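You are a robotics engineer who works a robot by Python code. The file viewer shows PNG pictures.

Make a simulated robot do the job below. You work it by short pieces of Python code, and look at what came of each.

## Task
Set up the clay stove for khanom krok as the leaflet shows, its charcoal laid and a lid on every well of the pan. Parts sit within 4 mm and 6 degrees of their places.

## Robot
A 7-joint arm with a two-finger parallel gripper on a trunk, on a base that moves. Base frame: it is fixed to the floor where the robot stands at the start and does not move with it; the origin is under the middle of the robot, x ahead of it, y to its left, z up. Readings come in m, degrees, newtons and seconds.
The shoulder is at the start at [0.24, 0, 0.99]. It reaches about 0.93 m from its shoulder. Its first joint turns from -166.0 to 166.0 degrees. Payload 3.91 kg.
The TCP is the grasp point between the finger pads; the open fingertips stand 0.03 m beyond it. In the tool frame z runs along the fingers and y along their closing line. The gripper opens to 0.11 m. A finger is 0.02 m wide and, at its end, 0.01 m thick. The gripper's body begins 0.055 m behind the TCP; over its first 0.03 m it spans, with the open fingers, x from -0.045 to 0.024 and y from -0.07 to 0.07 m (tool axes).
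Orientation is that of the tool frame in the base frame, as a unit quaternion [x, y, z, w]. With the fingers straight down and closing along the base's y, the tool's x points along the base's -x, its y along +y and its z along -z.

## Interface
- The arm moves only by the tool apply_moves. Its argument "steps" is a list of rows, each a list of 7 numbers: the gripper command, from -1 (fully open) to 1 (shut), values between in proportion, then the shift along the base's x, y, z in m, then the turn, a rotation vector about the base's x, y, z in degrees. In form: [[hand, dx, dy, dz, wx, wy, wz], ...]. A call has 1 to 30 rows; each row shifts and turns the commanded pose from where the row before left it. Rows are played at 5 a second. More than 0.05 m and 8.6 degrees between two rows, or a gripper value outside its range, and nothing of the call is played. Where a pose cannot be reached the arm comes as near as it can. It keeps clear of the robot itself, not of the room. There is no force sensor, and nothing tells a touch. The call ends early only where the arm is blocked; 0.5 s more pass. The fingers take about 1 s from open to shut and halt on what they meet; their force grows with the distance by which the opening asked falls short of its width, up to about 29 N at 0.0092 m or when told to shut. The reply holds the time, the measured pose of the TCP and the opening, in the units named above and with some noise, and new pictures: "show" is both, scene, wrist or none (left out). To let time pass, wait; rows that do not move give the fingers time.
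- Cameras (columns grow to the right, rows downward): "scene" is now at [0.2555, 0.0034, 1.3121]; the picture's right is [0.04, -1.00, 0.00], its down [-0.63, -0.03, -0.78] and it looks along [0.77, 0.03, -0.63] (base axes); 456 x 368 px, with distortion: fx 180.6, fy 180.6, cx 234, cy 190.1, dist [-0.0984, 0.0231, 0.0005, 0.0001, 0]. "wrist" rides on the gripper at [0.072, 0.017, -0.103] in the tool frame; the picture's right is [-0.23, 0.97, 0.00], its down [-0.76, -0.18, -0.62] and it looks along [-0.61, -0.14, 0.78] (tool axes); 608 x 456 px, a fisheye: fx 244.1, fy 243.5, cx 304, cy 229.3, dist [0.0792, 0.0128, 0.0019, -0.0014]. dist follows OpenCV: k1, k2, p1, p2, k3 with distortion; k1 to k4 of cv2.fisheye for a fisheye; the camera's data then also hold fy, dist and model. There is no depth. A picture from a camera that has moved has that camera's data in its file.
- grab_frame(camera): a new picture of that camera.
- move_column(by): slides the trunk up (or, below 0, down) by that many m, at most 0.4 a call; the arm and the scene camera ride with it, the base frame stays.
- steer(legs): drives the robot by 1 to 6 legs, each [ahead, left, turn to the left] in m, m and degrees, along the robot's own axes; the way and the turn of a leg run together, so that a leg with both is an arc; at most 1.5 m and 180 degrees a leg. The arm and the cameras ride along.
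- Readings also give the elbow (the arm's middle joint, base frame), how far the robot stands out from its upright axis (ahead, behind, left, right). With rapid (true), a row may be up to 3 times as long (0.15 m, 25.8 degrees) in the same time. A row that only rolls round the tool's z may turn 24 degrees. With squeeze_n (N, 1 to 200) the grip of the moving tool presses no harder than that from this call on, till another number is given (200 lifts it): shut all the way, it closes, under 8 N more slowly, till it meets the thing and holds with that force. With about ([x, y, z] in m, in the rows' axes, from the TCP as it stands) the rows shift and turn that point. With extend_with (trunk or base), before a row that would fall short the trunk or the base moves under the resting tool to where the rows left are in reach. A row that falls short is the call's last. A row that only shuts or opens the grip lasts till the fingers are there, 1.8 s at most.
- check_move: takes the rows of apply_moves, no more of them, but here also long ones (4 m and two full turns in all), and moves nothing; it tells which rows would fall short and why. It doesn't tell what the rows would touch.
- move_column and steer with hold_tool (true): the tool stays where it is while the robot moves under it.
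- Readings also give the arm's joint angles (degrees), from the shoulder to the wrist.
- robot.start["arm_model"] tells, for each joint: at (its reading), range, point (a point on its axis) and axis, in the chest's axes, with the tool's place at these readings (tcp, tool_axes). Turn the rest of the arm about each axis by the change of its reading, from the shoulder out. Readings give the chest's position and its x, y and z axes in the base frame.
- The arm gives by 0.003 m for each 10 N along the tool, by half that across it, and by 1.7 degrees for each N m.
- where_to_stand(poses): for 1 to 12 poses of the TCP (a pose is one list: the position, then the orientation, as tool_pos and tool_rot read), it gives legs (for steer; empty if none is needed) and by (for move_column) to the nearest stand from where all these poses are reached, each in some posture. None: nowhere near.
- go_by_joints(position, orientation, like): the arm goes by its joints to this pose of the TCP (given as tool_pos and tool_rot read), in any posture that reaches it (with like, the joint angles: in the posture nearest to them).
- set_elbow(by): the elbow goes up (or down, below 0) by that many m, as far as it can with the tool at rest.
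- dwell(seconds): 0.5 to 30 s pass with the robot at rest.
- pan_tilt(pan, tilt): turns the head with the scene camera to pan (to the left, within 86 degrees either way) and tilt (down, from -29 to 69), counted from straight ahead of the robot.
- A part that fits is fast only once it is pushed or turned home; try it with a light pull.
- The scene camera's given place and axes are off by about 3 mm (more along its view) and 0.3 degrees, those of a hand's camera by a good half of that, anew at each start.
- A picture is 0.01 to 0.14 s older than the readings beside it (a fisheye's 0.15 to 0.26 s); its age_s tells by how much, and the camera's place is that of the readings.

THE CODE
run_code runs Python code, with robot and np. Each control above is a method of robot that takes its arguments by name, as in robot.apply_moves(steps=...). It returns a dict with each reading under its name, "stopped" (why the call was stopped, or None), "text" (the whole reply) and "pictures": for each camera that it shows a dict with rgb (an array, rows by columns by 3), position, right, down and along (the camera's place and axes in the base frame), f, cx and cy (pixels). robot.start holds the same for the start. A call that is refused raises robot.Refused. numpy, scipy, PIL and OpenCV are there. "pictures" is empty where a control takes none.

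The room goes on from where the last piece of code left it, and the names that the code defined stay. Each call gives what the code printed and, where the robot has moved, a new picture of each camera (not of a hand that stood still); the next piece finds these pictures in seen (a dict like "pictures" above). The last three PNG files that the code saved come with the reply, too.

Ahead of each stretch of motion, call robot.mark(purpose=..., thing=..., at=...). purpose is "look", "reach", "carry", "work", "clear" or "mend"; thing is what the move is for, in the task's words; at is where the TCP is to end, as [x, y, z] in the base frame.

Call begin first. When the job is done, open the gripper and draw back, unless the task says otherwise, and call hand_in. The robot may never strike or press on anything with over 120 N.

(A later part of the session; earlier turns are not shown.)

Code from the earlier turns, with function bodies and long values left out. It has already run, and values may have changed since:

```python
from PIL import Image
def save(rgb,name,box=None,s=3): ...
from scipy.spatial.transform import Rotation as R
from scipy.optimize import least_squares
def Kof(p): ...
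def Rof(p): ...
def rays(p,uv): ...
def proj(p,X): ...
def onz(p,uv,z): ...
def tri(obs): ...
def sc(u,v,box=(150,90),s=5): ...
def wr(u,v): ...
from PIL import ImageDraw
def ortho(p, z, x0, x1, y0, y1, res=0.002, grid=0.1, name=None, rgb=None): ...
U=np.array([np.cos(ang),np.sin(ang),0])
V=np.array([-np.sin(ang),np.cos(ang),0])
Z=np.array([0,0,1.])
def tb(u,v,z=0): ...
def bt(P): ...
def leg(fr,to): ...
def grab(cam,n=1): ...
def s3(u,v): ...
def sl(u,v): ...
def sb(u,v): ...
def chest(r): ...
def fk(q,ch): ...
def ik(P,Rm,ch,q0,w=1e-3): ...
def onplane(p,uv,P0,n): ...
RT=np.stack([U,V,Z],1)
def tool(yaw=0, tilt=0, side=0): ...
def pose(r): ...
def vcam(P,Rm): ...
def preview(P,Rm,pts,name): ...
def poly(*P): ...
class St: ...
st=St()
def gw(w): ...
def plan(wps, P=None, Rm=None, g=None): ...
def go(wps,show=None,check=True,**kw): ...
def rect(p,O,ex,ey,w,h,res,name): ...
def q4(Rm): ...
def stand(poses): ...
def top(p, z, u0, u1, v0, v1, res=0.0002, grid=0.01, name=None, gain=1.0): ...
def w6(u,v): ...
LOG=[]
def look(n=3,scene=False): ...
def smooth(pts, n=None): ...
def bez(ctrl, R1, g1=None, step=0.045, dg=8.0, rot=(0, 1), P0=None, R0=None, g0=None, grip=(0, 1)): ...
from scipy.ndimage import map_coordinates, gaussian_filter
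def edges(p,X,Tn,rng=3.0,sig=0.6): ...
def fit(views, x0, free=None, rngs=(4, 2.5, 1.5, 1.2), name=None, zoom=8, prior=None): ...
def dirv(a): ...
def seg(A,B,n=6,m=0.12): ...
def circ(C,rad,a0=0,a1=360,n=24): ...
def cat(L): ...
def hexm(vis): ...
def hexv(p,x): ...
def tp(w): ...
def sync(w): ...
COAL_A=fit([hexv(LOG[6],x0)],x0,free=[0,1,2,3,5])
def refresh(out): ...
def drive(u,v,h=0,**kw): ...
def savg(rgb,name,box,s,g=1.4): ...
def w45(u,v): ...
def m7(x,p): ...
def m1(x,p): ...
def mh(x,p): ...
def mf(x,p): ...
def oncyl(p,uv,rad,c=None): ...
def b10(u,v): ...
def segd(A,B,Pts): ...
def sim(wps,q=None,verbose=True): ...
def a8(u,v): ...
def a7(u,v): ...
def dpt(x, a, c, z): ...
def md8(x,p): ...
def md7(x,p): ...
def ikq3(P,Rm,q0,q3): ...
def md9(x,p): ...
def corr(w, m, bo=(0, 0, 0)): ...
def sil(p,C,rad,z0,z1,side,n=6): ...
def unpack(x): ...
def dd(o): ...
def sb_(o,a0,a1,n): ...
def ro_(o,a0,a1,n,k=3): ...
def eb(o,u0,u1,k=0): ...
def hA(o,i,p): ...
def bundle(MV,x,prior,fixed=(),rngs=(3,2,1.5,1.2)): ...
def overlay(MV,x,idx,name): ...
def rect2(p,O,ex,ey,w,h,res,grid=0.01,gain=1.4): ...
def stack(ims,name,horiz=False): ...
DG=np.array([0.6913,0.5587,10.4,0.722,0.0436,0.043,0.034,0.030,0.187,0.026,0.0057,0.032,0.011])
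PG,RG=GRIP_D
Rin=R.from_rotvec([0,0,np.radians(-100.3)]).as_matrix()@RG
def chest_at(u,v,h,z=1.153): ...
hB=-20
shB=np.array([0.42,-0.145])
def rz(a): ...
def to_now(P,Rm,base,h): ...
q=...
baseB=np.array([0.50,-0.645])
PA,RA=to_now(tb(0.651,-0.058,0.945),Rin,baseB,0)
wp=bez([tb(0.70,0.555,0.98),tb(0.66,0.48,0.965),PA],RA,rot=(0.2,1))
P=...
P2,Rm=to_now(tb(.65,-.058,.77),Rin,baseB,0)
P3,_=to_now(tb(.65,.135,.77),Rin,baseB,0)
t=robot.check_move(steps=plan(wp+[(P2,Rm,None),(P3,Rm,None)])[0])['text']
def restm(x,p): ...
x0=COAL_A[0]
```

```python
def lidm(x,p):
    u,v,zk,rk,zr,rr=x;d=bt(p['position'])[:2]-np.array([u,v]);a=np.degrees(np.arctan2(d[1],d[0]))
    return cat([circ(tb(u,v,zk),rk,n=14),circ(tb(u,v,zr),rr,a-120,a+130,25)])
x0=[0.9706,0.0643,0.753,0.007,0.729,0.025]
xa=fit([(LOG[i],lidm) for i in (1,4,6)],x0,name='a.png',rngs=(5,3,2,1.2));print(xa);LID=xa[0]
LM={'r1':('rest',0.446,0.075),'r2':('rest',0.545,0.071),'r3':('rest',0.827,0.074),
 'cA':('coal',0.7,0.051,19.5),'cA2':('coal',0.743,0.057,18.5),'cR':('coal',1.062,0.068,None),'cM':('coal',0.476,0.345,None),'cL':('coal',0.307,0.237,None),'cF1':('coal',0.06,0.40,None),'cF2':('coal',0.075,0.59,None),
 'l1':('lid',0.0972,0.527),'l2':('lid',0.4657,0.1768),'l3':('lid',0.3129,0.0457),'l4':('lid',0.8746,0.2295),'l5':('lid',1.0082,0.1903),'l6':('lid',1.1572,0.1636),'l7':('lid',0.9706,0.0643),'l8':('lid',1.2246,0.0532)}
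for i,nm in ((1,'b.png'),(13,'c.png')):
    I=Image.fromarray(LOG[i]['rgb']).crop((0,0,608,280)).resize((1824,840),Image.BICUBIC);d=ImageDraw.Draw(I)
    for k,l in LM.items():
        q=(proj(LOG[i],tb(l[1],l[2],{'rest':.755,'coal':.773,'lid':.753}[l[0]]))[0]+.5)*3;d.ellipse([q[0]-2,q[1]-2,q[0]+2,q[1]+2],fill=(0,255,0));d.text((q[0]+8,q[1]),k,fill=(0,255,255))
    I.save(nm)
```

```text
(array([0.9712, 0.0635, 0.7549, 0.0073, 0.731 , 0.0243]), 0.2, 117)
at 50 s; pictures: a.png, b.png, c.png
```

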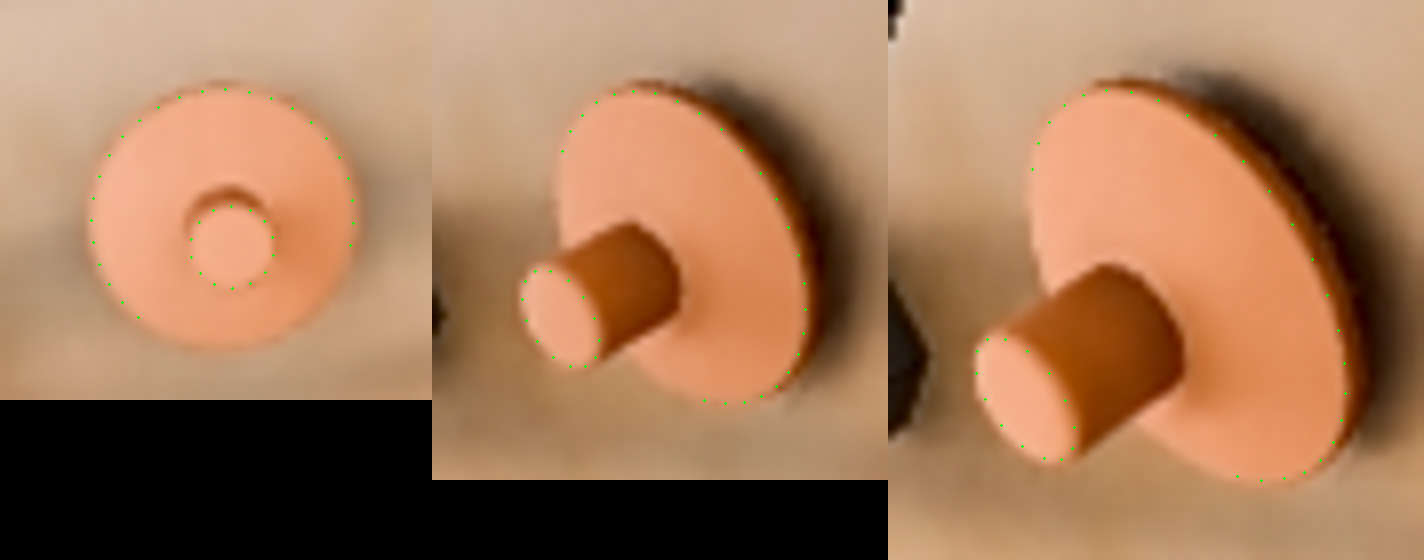

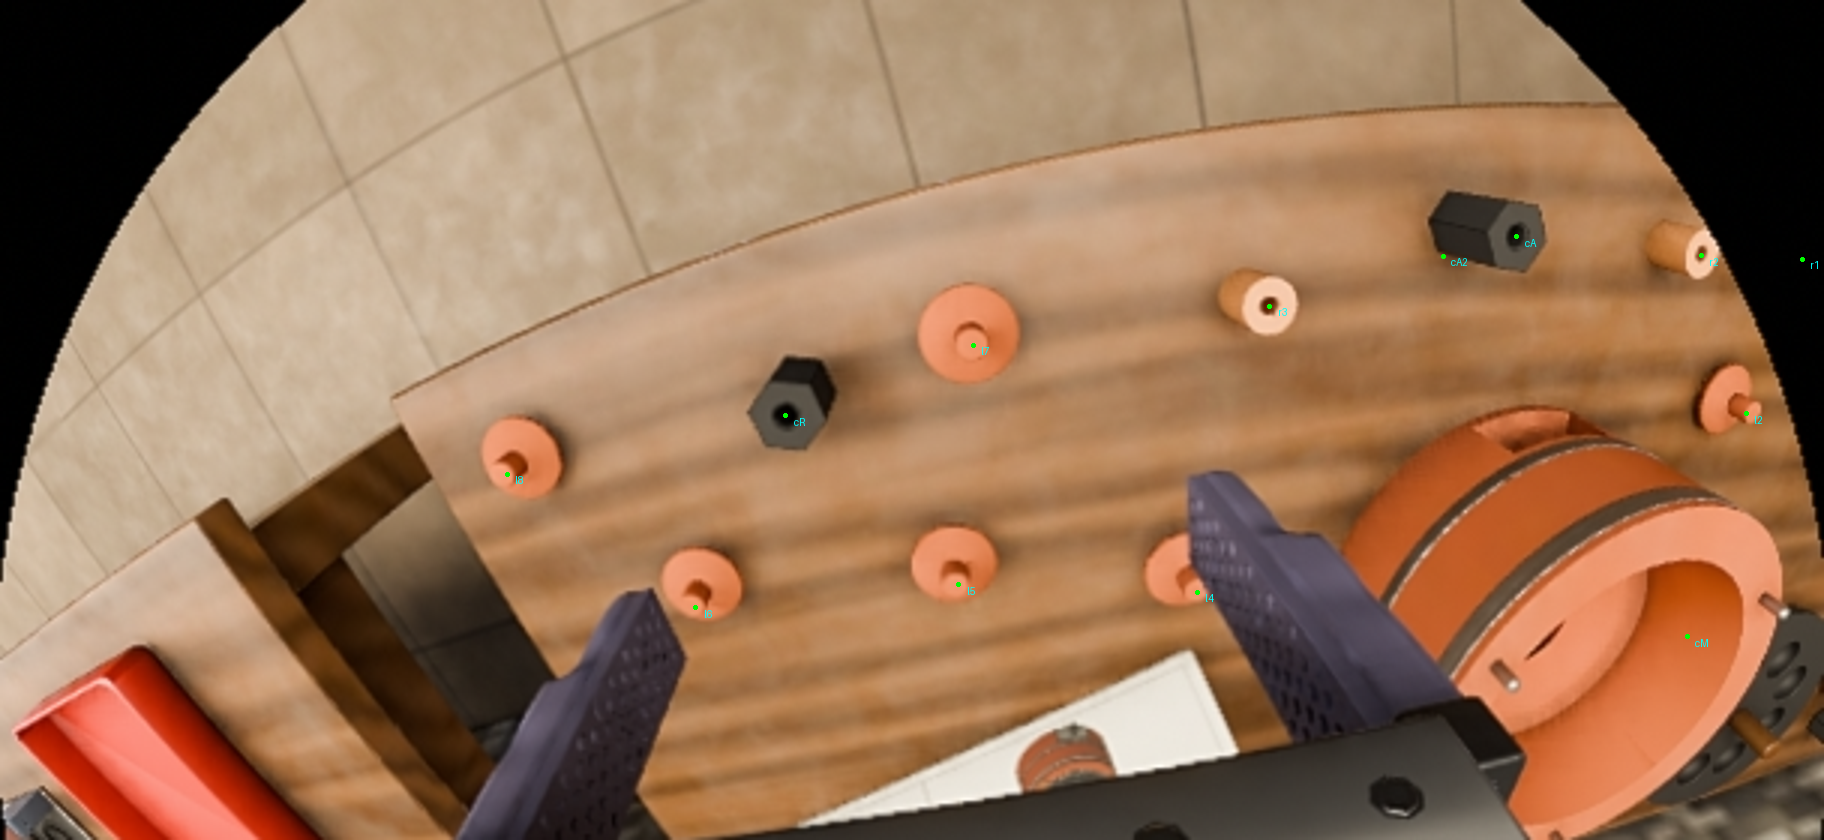

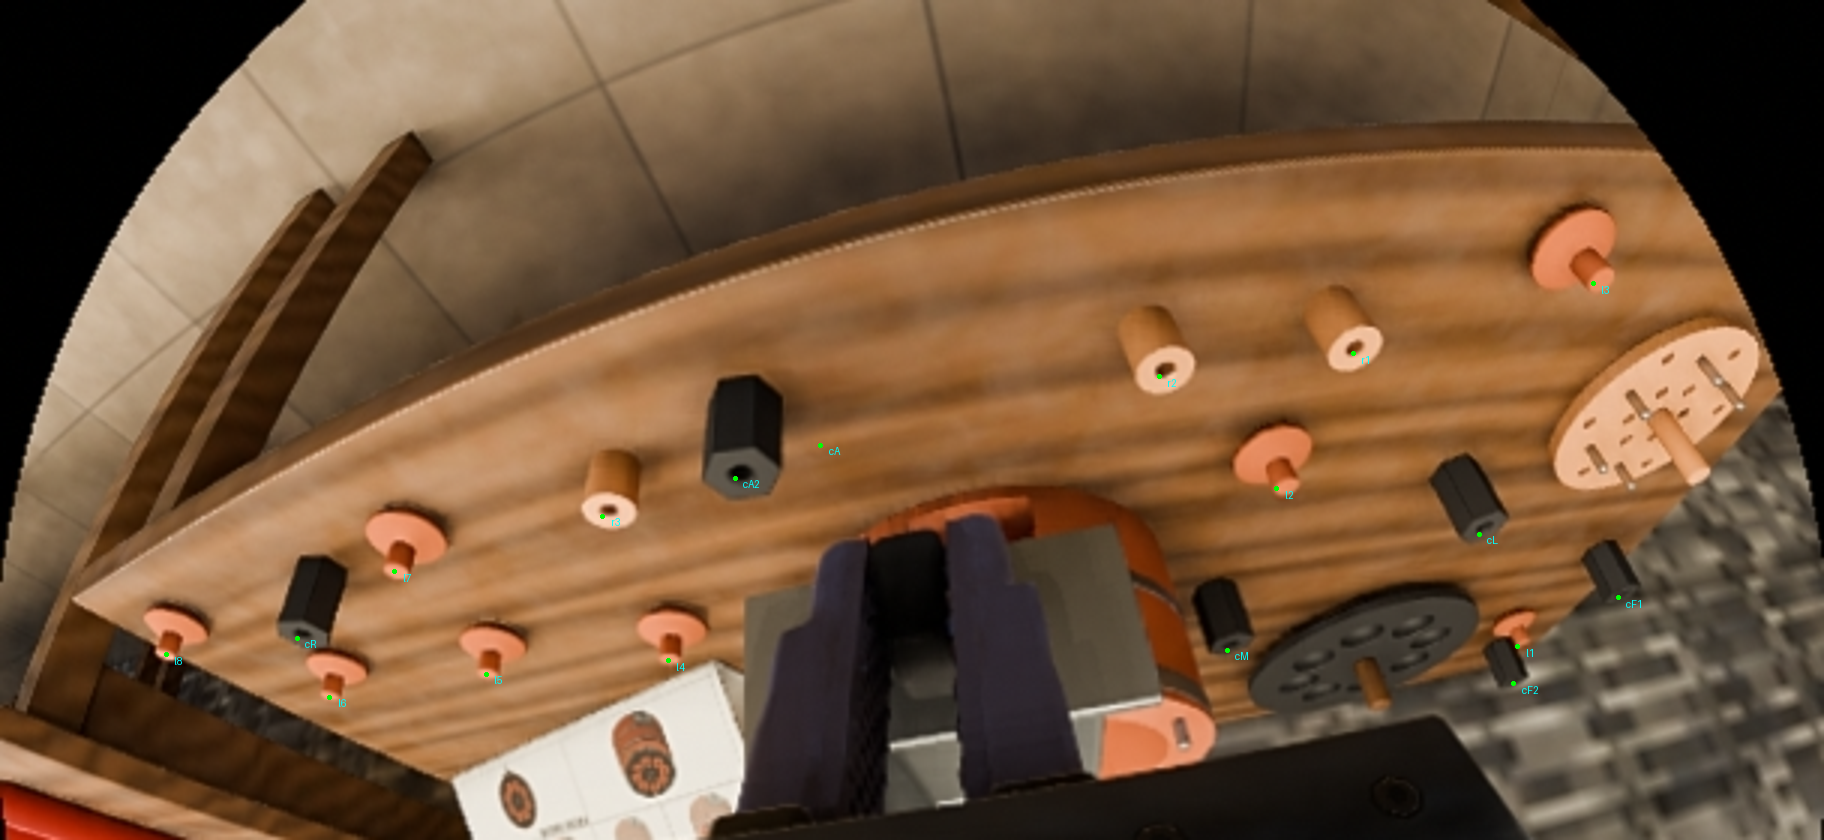

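```python
def score(p,X,Tn):
    if 'lin' not in p: p['lin']=gaussian_filter(p['rgb'].astype(float),(.6,.6,0))
    a=proj(p,X);t=proj(p,X+Tn*1e-4)-a;t/=np.linalg.norm(t,axis=1)[:,None];n=np.c_[-t[:,1],t[:,0]]
    return a,n
def coarse(p,m,x,R_=7):
    a,n=score(p,*m(x,p));g=np.arange(-R_,R_+.1,.5);D=np.stack(np.meshgrid(g,g),-1).reshape(-1,1,2)
    def smp(Q): return np.stack([map_coordinates(p['lin'][...,c],[Q[...,1],Q[...,0]],order=1,mode='nearest') for c in range(3)],-1)
    sc_=np.sqrt(np.linalg.norm(smp(a+D+.8*n)-smp(a+D-.8*n),axis=-1)).mean(1);i=sc_.argmax();return D[i,0],sc_[i]
def shift_x(p,x,d):
    uv=proj(p,tb(*x[:3]))[0]+d;Q=bt(onz(p,uv,x[2]))[0];x=np.array(x,float);x[:2]=Q[:2];return x
ZT=0.7225
def find(p,kind,u,v,yaw=None,zt=None,R_=7,name=None,free=None):
    zb=ZT if zt is None else zt
    if kind=='coal':
        best=None
        for a in ([yaw] if yaw is not None else range(-30,30,6)):
            x=[u,v,zb+0.050,a,0.0187,zb];d,s=coarse(p,hexv(p,x)[1],x,R_)
            if best is None or s>best[0]: best=(s,shift_x(p,x,d))
        x=best[1];return fit([hexv(p,x)],x,free=free or [0,1,3],rngs=(2,1.5,1.2),name=name)
    m,x={'rest':(restm,[u,v,zb+0.0325,0.0141,zb]),'lid':(lidm,[u,v,zb+0.031,0.0074,zb+0.007,0.0247])}[kind]
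    d,s=coarse(p,m,x,R_);x=shift_x(p,x,d);return fit([(p,m)],x,free=free or [0,1],rngs=(2,1.5,1.2),name=name)
VIS={0:['l3','cL','cF1','l1'],1:['l8','l6','l5','l7','cR','r3','cA','l2'],4:['l7','l5','l4','l6','r3','cA','r2','r1','l3'],5:['l7','l5','r3','r2','r1'],6:['l7','l5','r3','cA2','r2','r1','cL'],7:['cM','cL','cF1'],8:['cM'],12:['cF2'],13:['l8','l7','l5','l4','r3','cA2','r2','r1','l2','l3','cL','cM','cR']}
OBS=[]
for i,ks in VIS.items():
    for k in ks:
        l=LM[k];x,e,n=find(LOG[i],l[0],l[1],l[2],l[3] if l[0]=='coal' else None)
        OBS.append((i,k,proj(LOG[i],tb(*x[:3]))[0]));print(i,k,x[:2],round(x[3],1) if l[0]=='coal' else '',e,n,end=' | ')
    print()
OBS+= [(1,'pL',w6(987,565)),(1,'pR',w6(445,710)),(1,'pB',w6(550,1043)),(7,'pL',w45(908,35)),(7,'pB',w45(522,965)),(8,'pB',sc(1449,702,(0,0),3)),(12,'pB',wr(434,315)),(13,'pL',sc(973,637,(200,120),5)),(2,'pB',sc(975,612,(450,60),10))]
LM.update(pL=('pin',0.553,0.234),pR=('pin',0.75,0.233),pB=('pin',0.652,0.403))
STAND={0:0,1:1,2:1,3:1,4:1,5:1,6:1,7:2,8:2,9:2,10:2,11:2,12:2,13:3}
def ba(OBS,sp=0.0005,sr=0.05,sb=(0.003,0.3),sm=(0.002,0.25),verbose=True):
    ks=sorted(set(o[1] for o in OBS));pics=sorted(set(o[0] for o in OBS));ns=max(STAND.values())+1
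    kinds=['rest','coal','lid','pin']
    def un(x):
        m=x[:6];zs=dict(zip(kinds,x[6:10]));L={k:tb(*x[10+2*j:12+2*j],zs[LM[k][0]]) for j,k in enumerate(ks)};i=10+2*len(ks)
        bo=x[i:i+3*ns].reshape(ns,3);pn=dict(zip(pics,x[i+3*ns:].reshape(-1,6)));return m,zs,L,bo,pn
    x0=np.r_[np.zeros(6),.755,.773,.753,.877,np.ravel([LM[k][1:3] for k in ks]),np.zeros(3*ns+6*len(pics))]
    def f(x,full=True):
        m,zs,L,bo,pn=un(x);cs={i:corr(LOG[i],m+pn[i],bo[STAND[i]]+1e-12) for i in pics}
        res=np.concatenate([(proj(cs[i],L[k])[0]-uv)/(0.5 if LM[k][0]=='pin' else 0.2) for i,k,uv in OBS])
        if not full: return res
        return np.r_[res,m/np.repeat(sm,3),(bo/[sb[0],sb[0],sb[1]]).ravel(),bo[1]/[1e-5,1e-5,1e-3],np.ravel([pn[i]/np.repeat([sp,sr],3) for i in pics])]
    s=least_squares(f,x0,loss='soft_l1',f_scale=1.5,x_scale='jac',max_nfev=40);m,zs,L,bo,pn=un(s.x)
    print('cost',round(s.cost,1),'n',2*len(OBS),'mount',m,'z',{k:round(v,4) for k,v in zs.items()});print('stands',bo.tolist() and np.round(bo,4).tolist())
    if verbose:
        for i in pics: print(i,pn[i])
        e=f(s.x,False).reshape(-1,2)
        print([(o[0],o[1],np.round(q,1).tolist()) for o,q in zip(OBS,e) if np.abs(q).max()>2.5])
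        print({k:np.round(bt(v)[:2],4).tolist() for k,v in L.items()})
    return m,zs,L,bo,pn
B1=ba(OBS,sp=0.0001,sr=0.01,verbose=False);B2=ba(OBS,sp=0.001,sr=0.1)
```

```text
0 l3 [0.3018 0.0437]  0.19 25 | 0 cL [0.3059 0.2355] -10.8 0.11 62 | 0 cF1 [0.059 0.402] 12.9 0.21 63 | 0 l1 [0.1009 0.5238]  0.09 39 | 
1 l8 [1.228  0.0525]  0.2 38 | 1 l6 [1.1591 0.162 ]  0.19 37 | 1 l5 [1.0098 0.1903]  0.11 39 | 1 l7 [0.9712 0.0644]  0.18 38 | 1 cR [1.0617 0.0688] 6.8 0.1 60 | 1 r3 [0.8266 0.0739]  0.12 38 | 1 cA [0.6988 0.0513] 18.9 0.11 60 | 1 l2 [0.4593 0.1763]  0.18 39 | 
4 l7 [0.9729 0.0639]  0.11 39 | 4 l5 [1.0109 0.1899]  0.11 39 | 4 l4 [0.8766 0.2278]  0.19 39 | 4 l6 [1.1597 0.1619]  0.2 33 | 4 r3 [0.8263 0.0735]  0.23 39 | 4 cA [0.7001 0.051 ] 18.5 0.2 59 | 4 r2 [0.5463 0.0694]  0.18 37 | 4 r1 [0.4497 0.0736]  0.11 39 | 4 l3 [0.3125 0.0433]  0.31 39 | 
5 l7 [0.9756 0.0658]  0.16 31 | 5 l5 [1.0136 0.1933]  0.19 39 | 5 r3 [0.8269 0.0748]  0.23 39 | 5 r2 [0.5444 0.0705]  0.12 34 | 5 r1 [0.4468 0.0747]  0.1 38 | 
6 l7 [0.9735 0.0643]  0.11 39 | 6 l5 [1.0116 0.1913]  0.2 39 | 6 r3 [0.8262 0.0739]  0.29 40 | 6 cA2 [0.7427 0.0584] 18.5 0.34 55 | 6 r2 [0.5429 0.0702]  0.11 37 | 6 r1 [0.4445 0.0748]  0.2 38 | 6 cL [0.3011 0.2361] -13.2 0.21 65 | 
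7 cM [0.4742 0.3415] -7.5 0.22 56 | 7 cL [0.3057 0.2324] -6.1 0.22 63 | 7 cF1 [0.0578 0.3969] 11.8 0.3 54 | 
8 cM [0.4807 0.3454] 4.5 0.22 63 | 
12 cF2 [0.0782 0.5946] -1.6 0.21 58 | 
13 l8 [1.2246 0.0529]  0.16 39 | 13 l7 [0.9688 0.0641]  0.1 39 | 13 l5 [1.0065 0.1898]  0.19 39 | 13 l4 [0.8723 0.2276]  0.11 39 | 13 r3 [0.8219 0.0722]  0.2 40 | 13 cA2 [0.7397 0.0569] 18.7 0.11 64 | 13 r2 [0.5419 0.0681]  0.19 40 | 13 r1 [0.4454 0.0722]  0.15 38 | 13 l2 [0.4594 0.1758]  0.1 39 | 13 l3 [0.3095 0.043 ]  0.2 39 | 13 cL [0.3053 0.2307] -8.0 0.08 54 | 13 cM [0.4734 0.3371] -7.4 0.16 63 | 13 cR [1.0555 0.0676] 6.0 0.11 61 | 
cost 96.0 n 120 mount [-0.002  -0.0009  0.0006  0.0795 -0.103   0.0424] z {'rest': np.float64(0.7545), 'coal': np.float64(0.7724), 'lid': np.float64(0.7543), 'pin': np.float64(0.8774)}
stands [[0.0012, 0.0083, 0.9982], [-0.0, -0.0, -0.0], [0.0018, 0.0003, 0.0364], [0.0024, 0.0004, -0.0523]]
cost 35.6 n 120 mount [-0.0014 -0.0006 -0.001   0.1087 -0.0596 -0.074 ] z {'rest': np.float64(0.7547), 'coal': np.float64(0.773), 'lid': np.float64(0.7551), 'pin': np.float64(0.8785)}
stands [[0.0015, 0.0059, 0.9738], [-0.0, -0.0, -0.0], [-0.001, 0.0009, 0.1055], [0.0018, 0.0, -0.0071]]
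0 [-0.0003  0.0003 -0.0001  0.0128  0.0187 -0.0944]
1 [-0.0002 -0.0002 -0.0009  0.0129 -0.035   0.0168]
2 [ 0.0017  0.      0.0004  0.0235  0.0767 -0.0784]
4 [-0.      0.0005 -0.001  -0.071  -0.0372 -0.0142]
5 [ 0.0003  0.0005  0.0009 -0.0397  0.0061  0.0647]
6 [-0.0002 -0.0004  0.0009  0.0757  0.0207 -0.01  ]
7 [ 0.0004 -0.0003  0.0002  0.1191  0.0145  0.0566]
8 [-0.0007 -0.0002  0.     -0.04   -0.0435 -0.0098]
12 [-0.0003 -0.0001 -0.0001  0.0056 -0.0101 -0.0031]
13 [-0.0003 -0.0002 -0.0007 -0.062  -0.0153  0.048 ]
[(0, 'l3', [0.4, 3.0]), (0, 'cL', [-0.6, -7.9])]
{'cA': [0.6995, 0.0533], 'cA2': [0.7434, 0.0602], 'cF1': [0.0597, 0.3979], 'cF2': [0.0769, 0.5962], 'cL': [0.3066, 0.2347], 'cM': [0.4745, 0.3442], 'cR': [1.0635, 0.0715], 'l1': [0.099, 0.5185], 'l2': [0.4616, 0.1779], 'l3': [0.3108, 0.0447], 'l4': [0.8765, 0.231], 'l5': [1.0113, 0.193], 'l6': [1.161, 0.165], 'l7': [0.973, 0.0663], 'l8': [1.2303, 0.0551], 'pB': [0.6518, 0.4055], 'pL': [0.5533, 0.2362], 'pR': [0.7505, 0.2356], 'r1': [0.446, 0.0761], 'r2': [0.5437, 0.072], 'r3': [0.8273, 0.0765]}
at 50 s; pictures: none, as the robot has not moved
```

```python
MOUNT=np.array([-0.0017,-0.0008,0.0,0.09,-0.08,0.0])
def C(i,bo=(0,0,0)):
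    w=LOG[i]
    if 'lin' not in w: w['lin']=gaussian_filter(w['rgb'].astype(float),(.6,.6,0))
    return corr(w,MOUNT,bo)
def slotm(vis):
    def m(x,p):
        u,v,rad,zt,zf,zc,hw,a=x;th=np.degrees(np.arcsin(hw/rad));E=lambda s,z:tb(u,v,z)+rad*dirv(-90+a+s*th)
        L={'foot':circ(tb(u,v,zt),rad,*vis['foot'],20),'floor':circ(tb(u,v,zf),rad,-90-th*.8,-90+th*.8,10),'L':seg(E(-1,zf),E(-1,zf+vis.get('hl',.02)),6),'R':seg(E(1,zf),E(1,zf+vis.get('hr',.036)),6),'ceil':circ(tb(u,v,zc),rad,-90,-90+th*.9,8)}
        return cat([L[k] for k in vis['use']])
    return m
v4=dict(foot=(250,305),use=['foot','floor','L','R','ceil'],hl=.025);v13=dict(foot=(215,285),use=['foot','floor','L'],hl=.022)
x0=[0.651,0.2925,0.128,0.7225,0.7305,0.77,0.038,0]
a4=fit([(C(4),slotm(v4))],x0,free=[0,1,4,5,6,7],name='a.png');print(a4)
a13=fit([(C(13),slotm(v13))],a4[0],free=[0,1,4],name='b.png',rngs=(5,3,2,1.2));print(a13)
print(fit([(C(7,(0.0005,0.0005,0.07)),m7),(C(1),m1)],[0.6527,0.289,0.86,0.13,0.097],rngs=(3,2,1.2)))
def c5(u,v): return sc(u,v,(200,120),5)
print(oncyl(C(13),[c5(716,230),c5(722,285),c5(514,268),c5(610,238)],0.128,a13[0][:2]))
# the held drawer, in the picture taken at the grip
def md10(x,p):
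    _,_,_,_,hw,hp,wt,ht,L,tl,tw,tz1,tz0=x;D=lambda a,c,z:dpt(x,a,c,z)
    return cat([seg(D(0,-hw,0),D(0,-.022,0)),seg(D(0,hw,0),D(0,.03,0),4),seg(D(0,hw,0),D(0,hw,.03)),seg(D(0,-hw,0),D(0,-hw,hp),10),seg(D(0,-hw,hp),D(0,-.026,hp)),seg(D(0,-.004,hp),D(0,.006,hp),4),seg(D(-.03,-wt,ht),D(-.055,-wt,ht),5)])
a9=fit([(C(9),md9),(C(8),md8)],DG,free=[0,1,2,3,4,5,6,7,9,10,11,12],rngs=(2,1.5,1.2));print(a9)
a10=fit([(C(10),md10)],a9[0],free=[0,1,2,3],name='c.png',rngs=(5,3,2,1.2));print(a10,bt(PG))
```

```text
(array([ 0.6525,  0.294 ,  0.128 ,  0.7225,  0.7313,  0.7719,  0.0371, -0.0948]), 0.09, 50)
(array([ 0.6501,  0.294 ,  0.128 ,  0.7225,  0.732 ,  0.7719,  0.0371, -0.0948]), 0.11, 32)
(array([0.6515, 0.2929, 0.8615, 0.128 , 0.0977]), 0.1, 86)
[[0.6118 0.1719 0.7333]
 [0.6144 0.1711 0.7579]
 [0.6845 0.1708 0.732 ]
 [0.6488 0.166  0.7318]]
(array([ 0.6892,  0.5593, 10.8472,  0.722 ,  0.0437,  0.0435,  0.0357,  0.0289,  0.187 , -0.3761,  0.0062,  0.0325, -0.7549]), 0.16, 102)
(array([ 0.6874,  0.5564, 10.0691,  0.723 ,  0.0437,  0.0435,  0.0357,  0.0289,  0.187 , -0.3761,  0.0062,  0.0325, -0.7549]), 0.13, 27) [0.7158 0.5607 0.7604]
at 50 s; pictures: a.png, b.png, c.png
```

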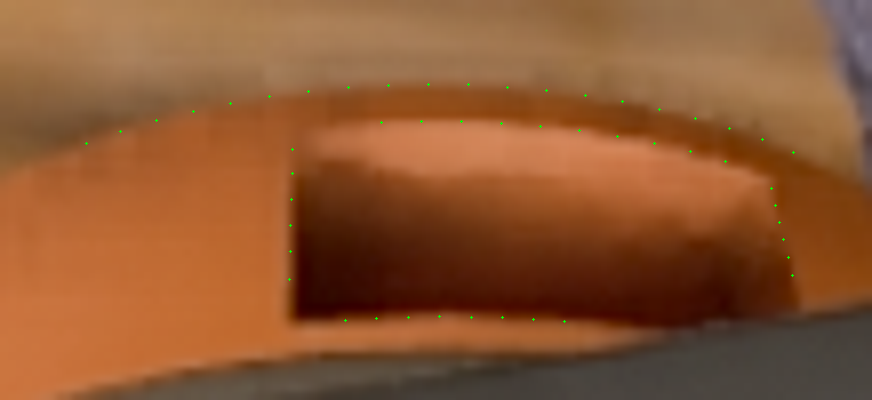

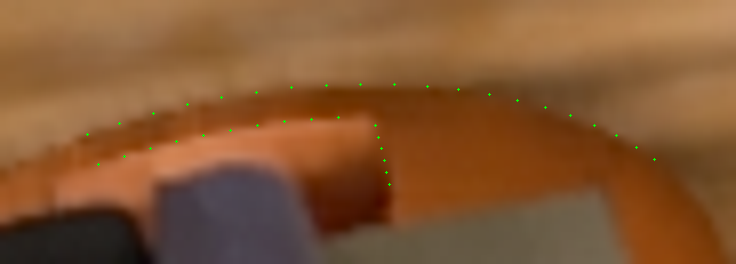

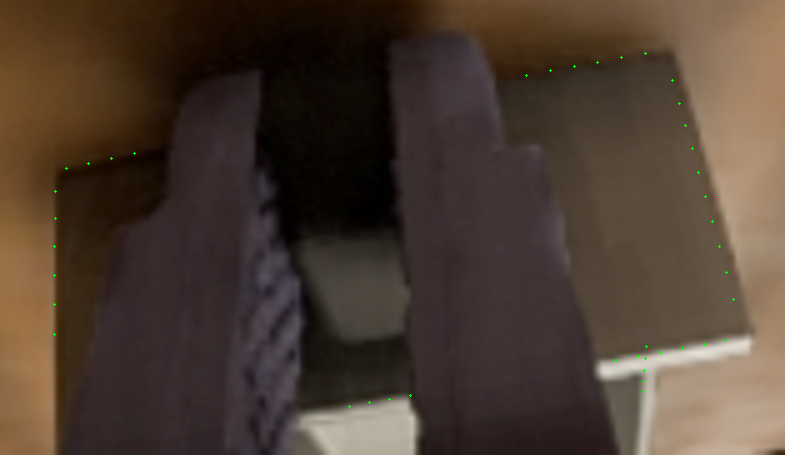

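```python
# drawer frame in the tool frame: origin at the plate's outer face (bottom, middle); axes: in (toward the rear), across, up
yt=RG[:,1]-Z*RG[2,1];yt/=np.linalg.norm(yt);inn=np.cross(Z,-yt)
print('drawer yaw by the pads',np.degrees(np.arctan2(-inn@V,-inn@U)))
RDW=np.stack([-yt,inn,Z],1)   # right, in, up
DO=PG+0.0287*inn+(-0.0004)*(-yt)*-1;DO[2]=0.7227
DinT=(RG.T@(DO-PG),RG.T@RDW);print(DinT)
def drawer_pose(P,Rm): return P+Rm@DinT[0],Rm@DinT[1]
def tool_for_drawer(u,vplate,z,yaw=0,pitch=0):
    Rw=rz(yaw)@R.from_rotvec(U*np.radians(pitch)).as_matrix()@RT;Rm=Rw@DinT[1].T;return tb(u,vplate,z)-Rm@DinT[0],Rm
def show_drawer(w):
    O_,Rw=drawer_pose(*tp(w));print('plate',bt(O_),'rear',bt(O_+Rw[:,1]*0.187),'turn',np.round(np.degrees(R.from_matrix(Rw@RT.T).as_rotvec())@RT,2))
    return O_,Rw
show_drawer(LOG[13])
P1,R1=tool_for_drawer(0.6497,-0.033,0.7355)
r=go([(P1+0.03*Z,R1,None),(P1,R1,None,0.015)])
w=look();show_drawer(w);s=grab('scene',6);SB2=s
save(s['rgb'],'a.png',(225,195,305,275),14)
```

```text
drawer yaw by the pads 10.274508055153506
(array([-0.0091, -0.0003,  0.0465]), array([[ 0.0012, -0.8974, -0.4412],
       [-1.    ,  0.    , -0.0027],
       [ 0.0024,  0.4412, -0.8974]]))
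plate [ 0.6524 -0.0328  0.9075] rear [0.6549 0.1542 0.9082] turn [ 0.22  0.34 -0.77]
t 51.9 tcp [ 0.6509 -0.0626  0.772 ] err mm [ 1.6 -0.9 -1.2] deg [ 0.18 -0.13  0.13] grip 0.0135 q [106.2, 67.6, -118.5, 132.5, 38.9, -64.5, 36.6] elbow [ 0.8216 -0.4706  1.0019] chest z 1.1529
{"joints allow a turn about the tool's z of": [40.0, -280.0]}
pic 14 cam in tool [ 0.071   0.0177 -0.1029] vs cmd [ 0.0726  0.016  -0.102 ]
plate [ 0.6506 -0.0328  0.7347] rear [0.6501 0.1542 0.7351] turn [ 0.14 -0.23  0.18]
at 52 s; pictures: scene, wrist, a.png
```

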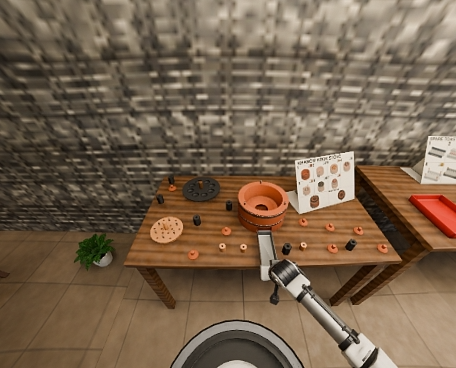

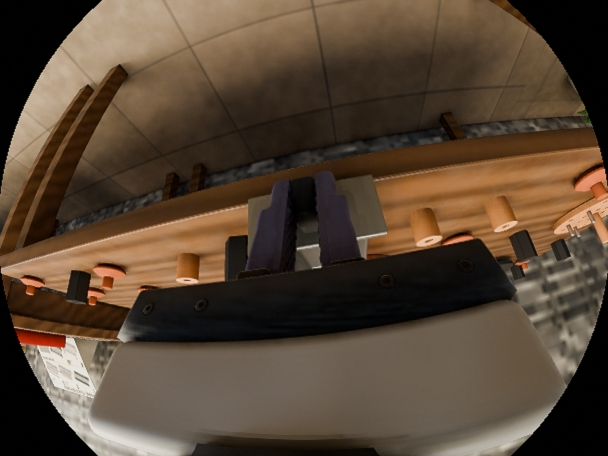

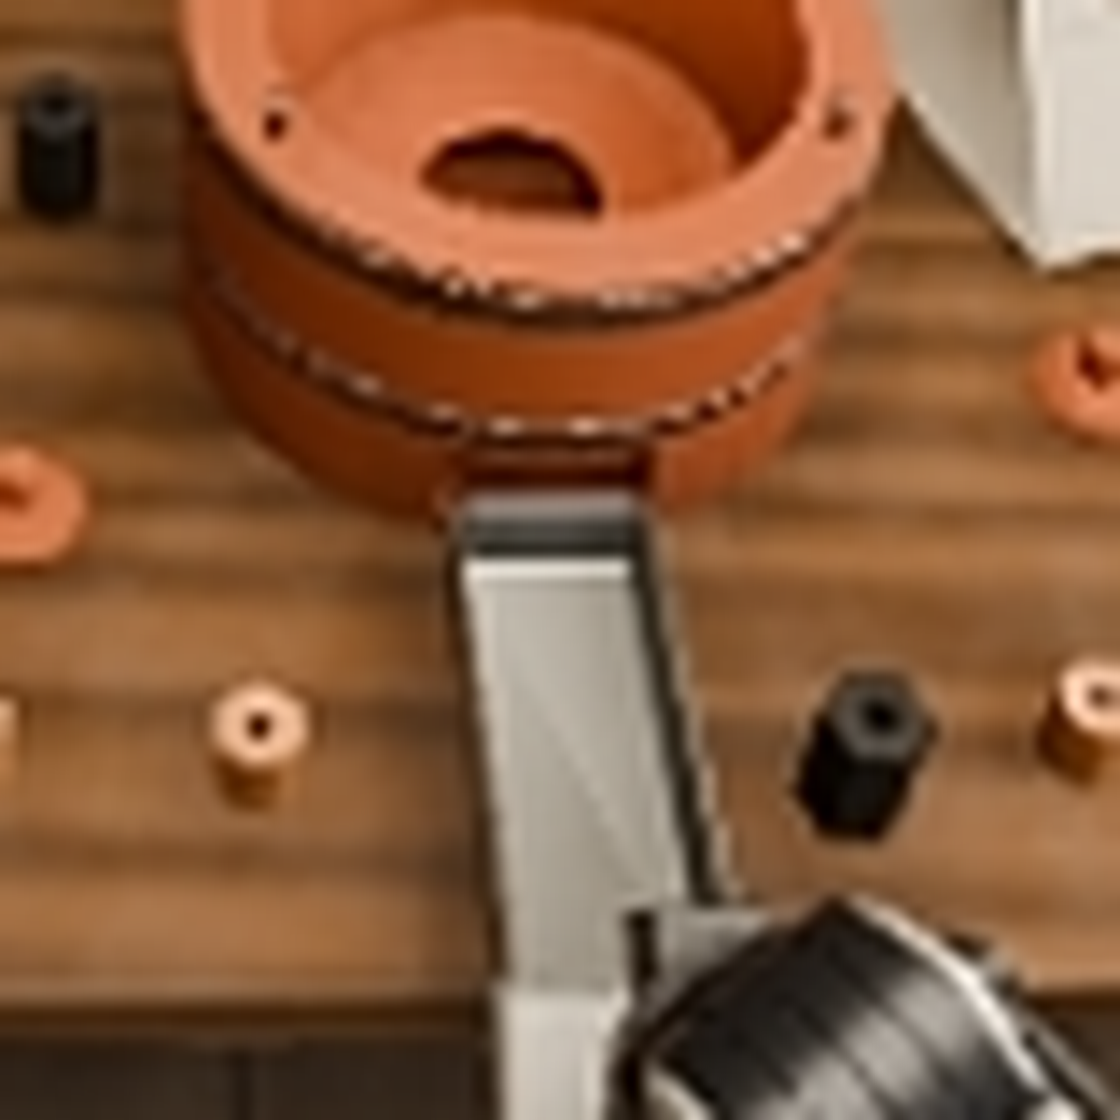

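```python
s=SB2
stack([top(s,z,0.58,0.72,0.06,0.2,0.0002,grid=0.01,gain=1.5) for z in (0.765,0.735)],'a.png',True)
# profiles across u
for z,v in ((0.765,0.178),(0.762,0.172),(0.765,0.14),(0.765,0.12),(0.765,0.10),(0.765,0.06)):
    us=np.arange(0.60,0.70,0.002);uv=proj(s,[tb(u,v,z) for u in us])
    print(z,v,' '.join('%d'%x for x in map_coordinates(s['rgb'][...,0].astype(float)-s['rgb'][...,2]*(1 if v<.16 else 0),[uv[:,1],uv[:,0]],order=3)))
for k in ('r1','r2','r3'):
    print(k,find(s,'rest',*LM[k][1:3],R_=3)[0][:2],find(C(14),'rest',*LM[k][1:3],R_=5)[0][:2],find(C(13),'rest',*LM[k][1:3],R_=5)[0][:2])
print(fit([(s,lambda x,p:cat([circ(tb(x[0],x[1],.8615),.128,20,160,20),circ(tb(x[0],x[1],.8615),.0977,0,360,30)]))],[0.65,0.294],rngs=(2,1.5,1.2)))
```

```text
0.765 0.178 96 94 94 93 89 83 81 83 87 89 87 80 70 62 64 72 78 79 77 73 71 70 71 72 74 75 75 75 77 84 93 100 100 95 89 84 83 88 96 102 106 107 106 104 103 104 107 111 116 123
0.762 0.172 101 101 100 99 98 96 92 85 79 76 77 79 83 87 92 96 99 100 99 97 94 93 93 94 96 99 100 101 99 96 94 96 101 106 106 102 100 100 97 87 76 70 73 86 109 132 148 153 152 153
0.765 0.14 76 75 73 69 63 56 48 40 33 26 21 18 16 15 14 14 13 14 15 14 13 13 12 13 13 14 14 14 14 14 14 14 14 14 14 15 18 22 28 37 48 58 68 76 82 86 88 89 88 87
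0.765 0.12 59 57 54 50 46 41 36 31 26 23 20 18 17 17 17 17 17 17 17 17 18 18 18 18 18 18 19 19 19 19 19 19 19 19 18 18 18 21 25 32 41 50 60 69 76 80 83 85 86 87
0.765 0.1 71 68 64 59 53 47 40 34 29 25 22 20 19 19 20 20 20 19 19 20 20 21 21 21 21 21 22 23 23 23 23 22 23 22 21 20 20 21 25 32 40 48 57 66 73 78 82 84 85 85
0.765 0.06 51 50 50 48 46 44 40 35 31 27 24 23 22 21 21 20 20 21 21 21 21 21 21 21 21 22 22 22 23 23 23 23 22 22 21 20 20 21 24 28 35 43 52 60 66 70 72 73 73 73
r1 [0.4466 0.0739] [0.4477 0.0735] [0.4461 0.075 ]
r2 [0.543  0.0691] [0.5437 0.0713] [0.5429 0.071 ]
r3 [0.8232 0.0727] [0.8291 0.0804] [0.8243 0.0752]
(array([0.6496, 0.2894]), 0.1, 48)
at 52 s; pictures: a.png
```

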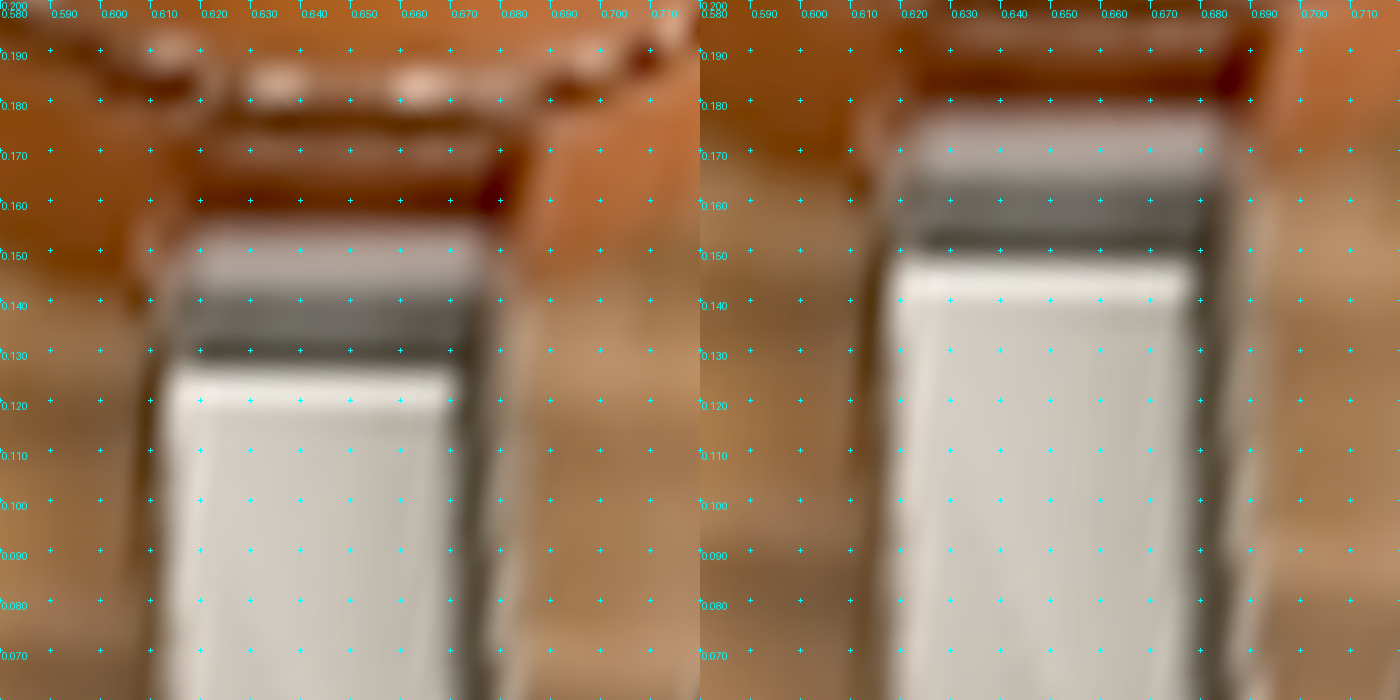

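```python
sync(LOG[14])
robot.mark(purpose="work",thing="the ash drawer, into the stove's slot",at=list(tool_for_drawer(0.6502,0.162,0.7335)[0]))
P1,R1=tool_for_drawer(0.6504,0.012,0.7355)
r=go([(P1,R1,None,0.009)])
w=look();show_drawer(w);s=grab('scene',6)
save(s['rgb'],'a.png',(225,175,305,265),12)
savg(w['rgb'],'b.png',(200,120,420,290),5,1.8)
print(fit([(s,lambda x,p:cat([circ(tb(x[0],x[1],.8615),.128,20,160,20),circ(tb(x[0],x[1],.8615),.0977,0,360,30)]))],[0.65,0.29],rngs=(2,1.5,1.2)))
```

```text
sync mm [ 0.9  0.1 -0.9] deg [ 0.14 -0.23  0.18]
t 53.3 tcp [ 0.6511 -0.0181  0.773 ] err mm [ 1.1 -1.4 -0.2] deg [ 0.17 -0.06 -0.18] grip 0.0135 q [98.9, 65.7, -113.0, 126.6, 41.7, -65.9, 36.5] elbow [ 0.8208 -0.4286  0.9899] chest z 1.1529
{"joints allow a turn about the tool's z of": [190.0, -280.0]}
pic 15 cam in tool [ 0.0707  0.0156 -0.1053] vs cmd [ 0.0724  0.0149 -0.1055]
plate [0.6525 0.0108 0.7379] rear [0.6527 0.1978 0.7383] turn [ 0.13  0.08 -0.07]
(array([0.6495, 0.2893]), 0.1, 48)
at 53 s; pictures: scene, wrist, a.png, b.png
```

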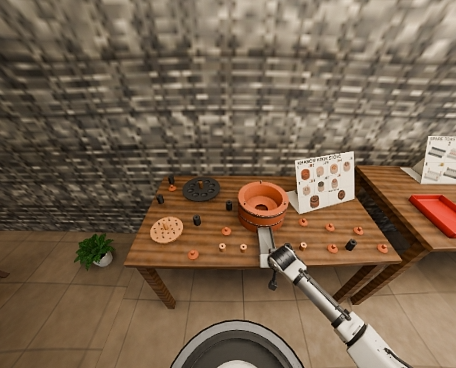

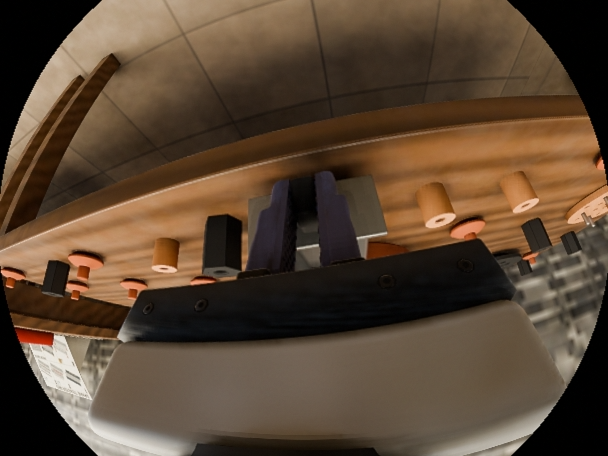

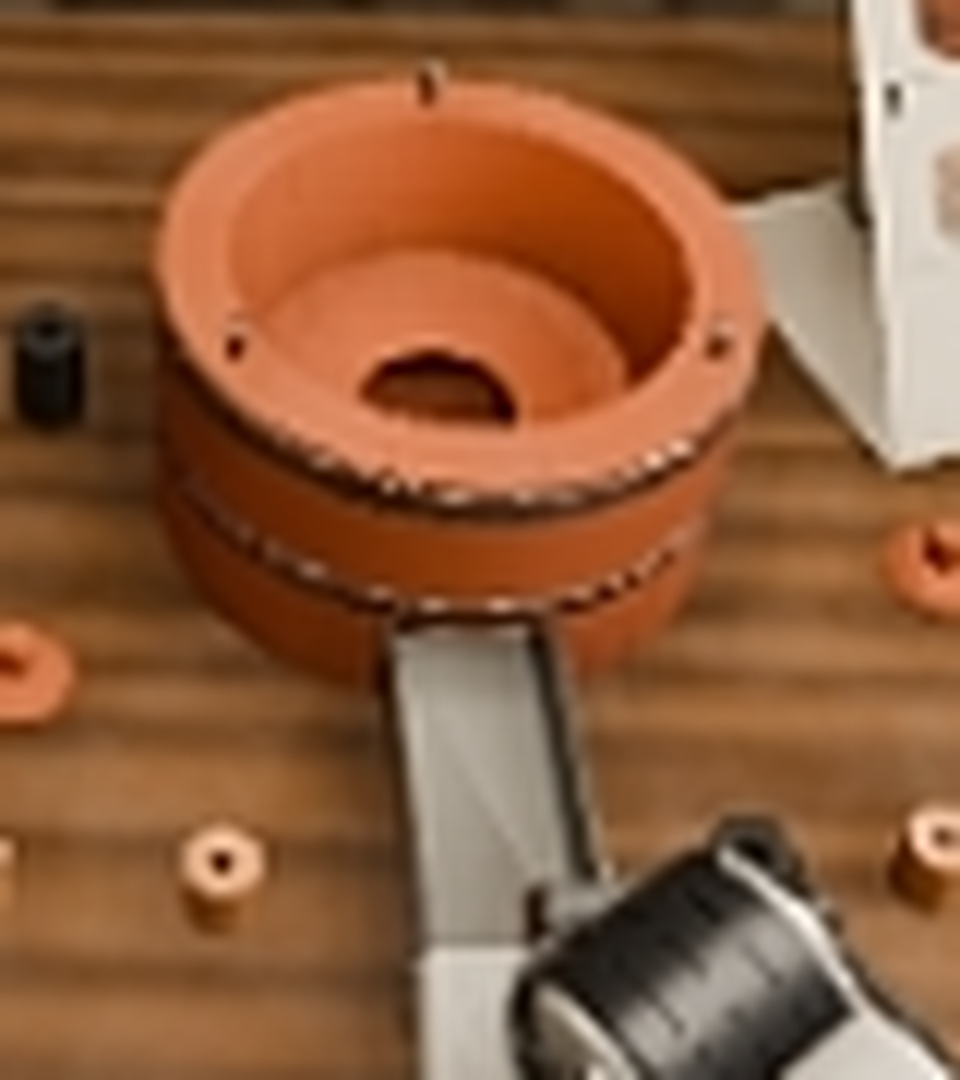

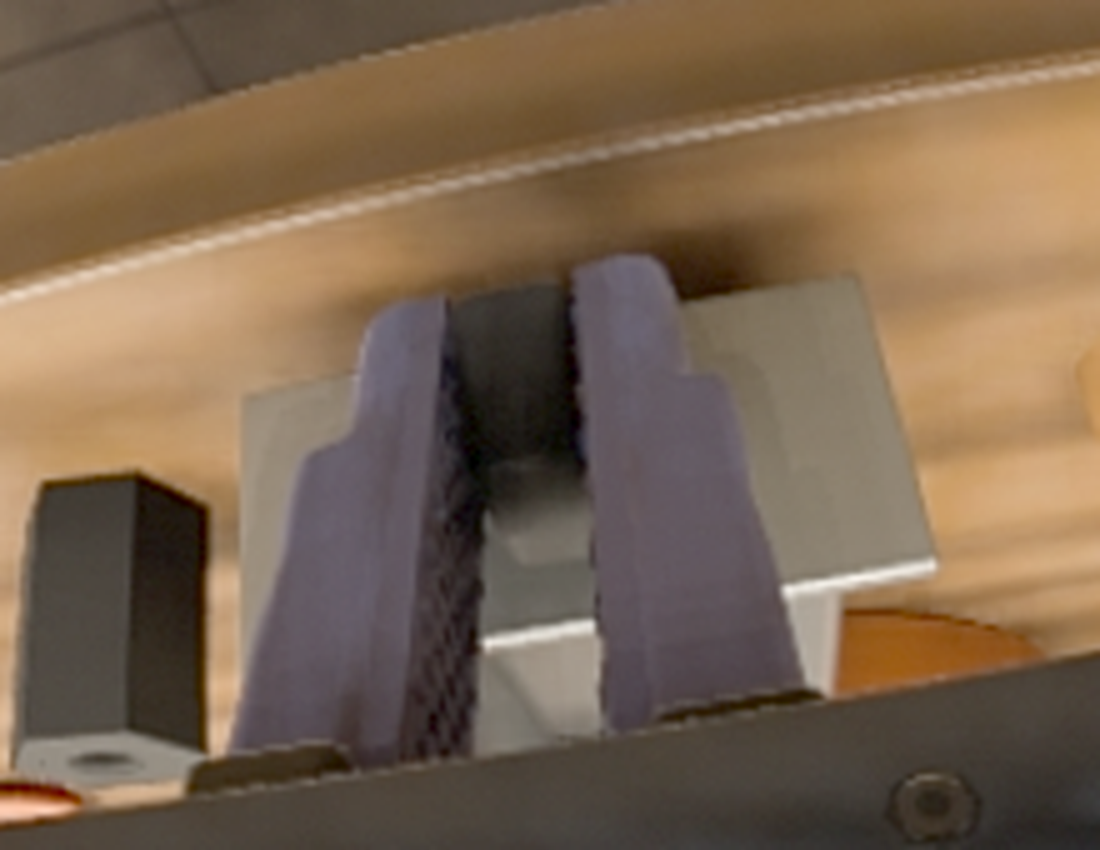

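```python
for i in (14,15):
    print(i,[ (k,find(C(i),'rest',*LM[k][1:3],R_=6)[0][:2]) for k in ('r1','r2','r3')])
Pm,Rm=tp(LOG[15]);st.P=(st.P+Pm)/2
P1,R1=tool_for_drawer(0.6502,0.154,0.7348)
r=go([(P1,R1,None,0.016)])
w=look();show_drawer(w);s=grab('scene',6)
save(s['rgb'],'a.png',(225,175,305,265),12)
savg(w['rgb'],'b.png',(130,120,500,290),4,1.8)
print(fit([(s,lambda x,p:cat([circ(tb(x[0],x[1],.8615),.128,20,160,20),circ(tb(x[0],x[1],.8615),.0977,0,200,30)]))],[0.65,0.29],rngs=(2,1.5,1.2)))
```

```text
14 [('r1', array([0.4477, 0.0735])), ('r2', array([0.5437, 0.0713])), ('r3', array([0.8291, 0.0804]))]
15 [('r1', array([0.4459, 0.079 ])), ('r2', array([0.5447, 0.0745])), ('r3', array([0.8299, 0.0781]))]
t 55.5 tcp [0.6496 0.1262 0.7704] err mm [-0.2  0.9 -2.1] deg [-0.03  0.04 -0.06] grip 0.0135 q [75.0, 64.2, -99.7, 102.3, 48.6, -64.4, 33.5] elbow [ 0.798  -0.2939  0.9884] chest z 1.1534
{"joints allow a turn about the tool's z of": [170.0, -250.0]}
pic 16 cam in tool [ 0.0709  0.0166 -0.1034] vs cmd [ 0.071   0.0169 -0.1011]
plate [0.6503 0.1558 0.7336] rear [0.6506 0.3428 0.7336] turn [ 0.01  0.09 -0.07]
(array([0.6494, 0.2889]), 0.1, 48)
at 56 s; pictures: scene, wrist, a.png, b.png
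```

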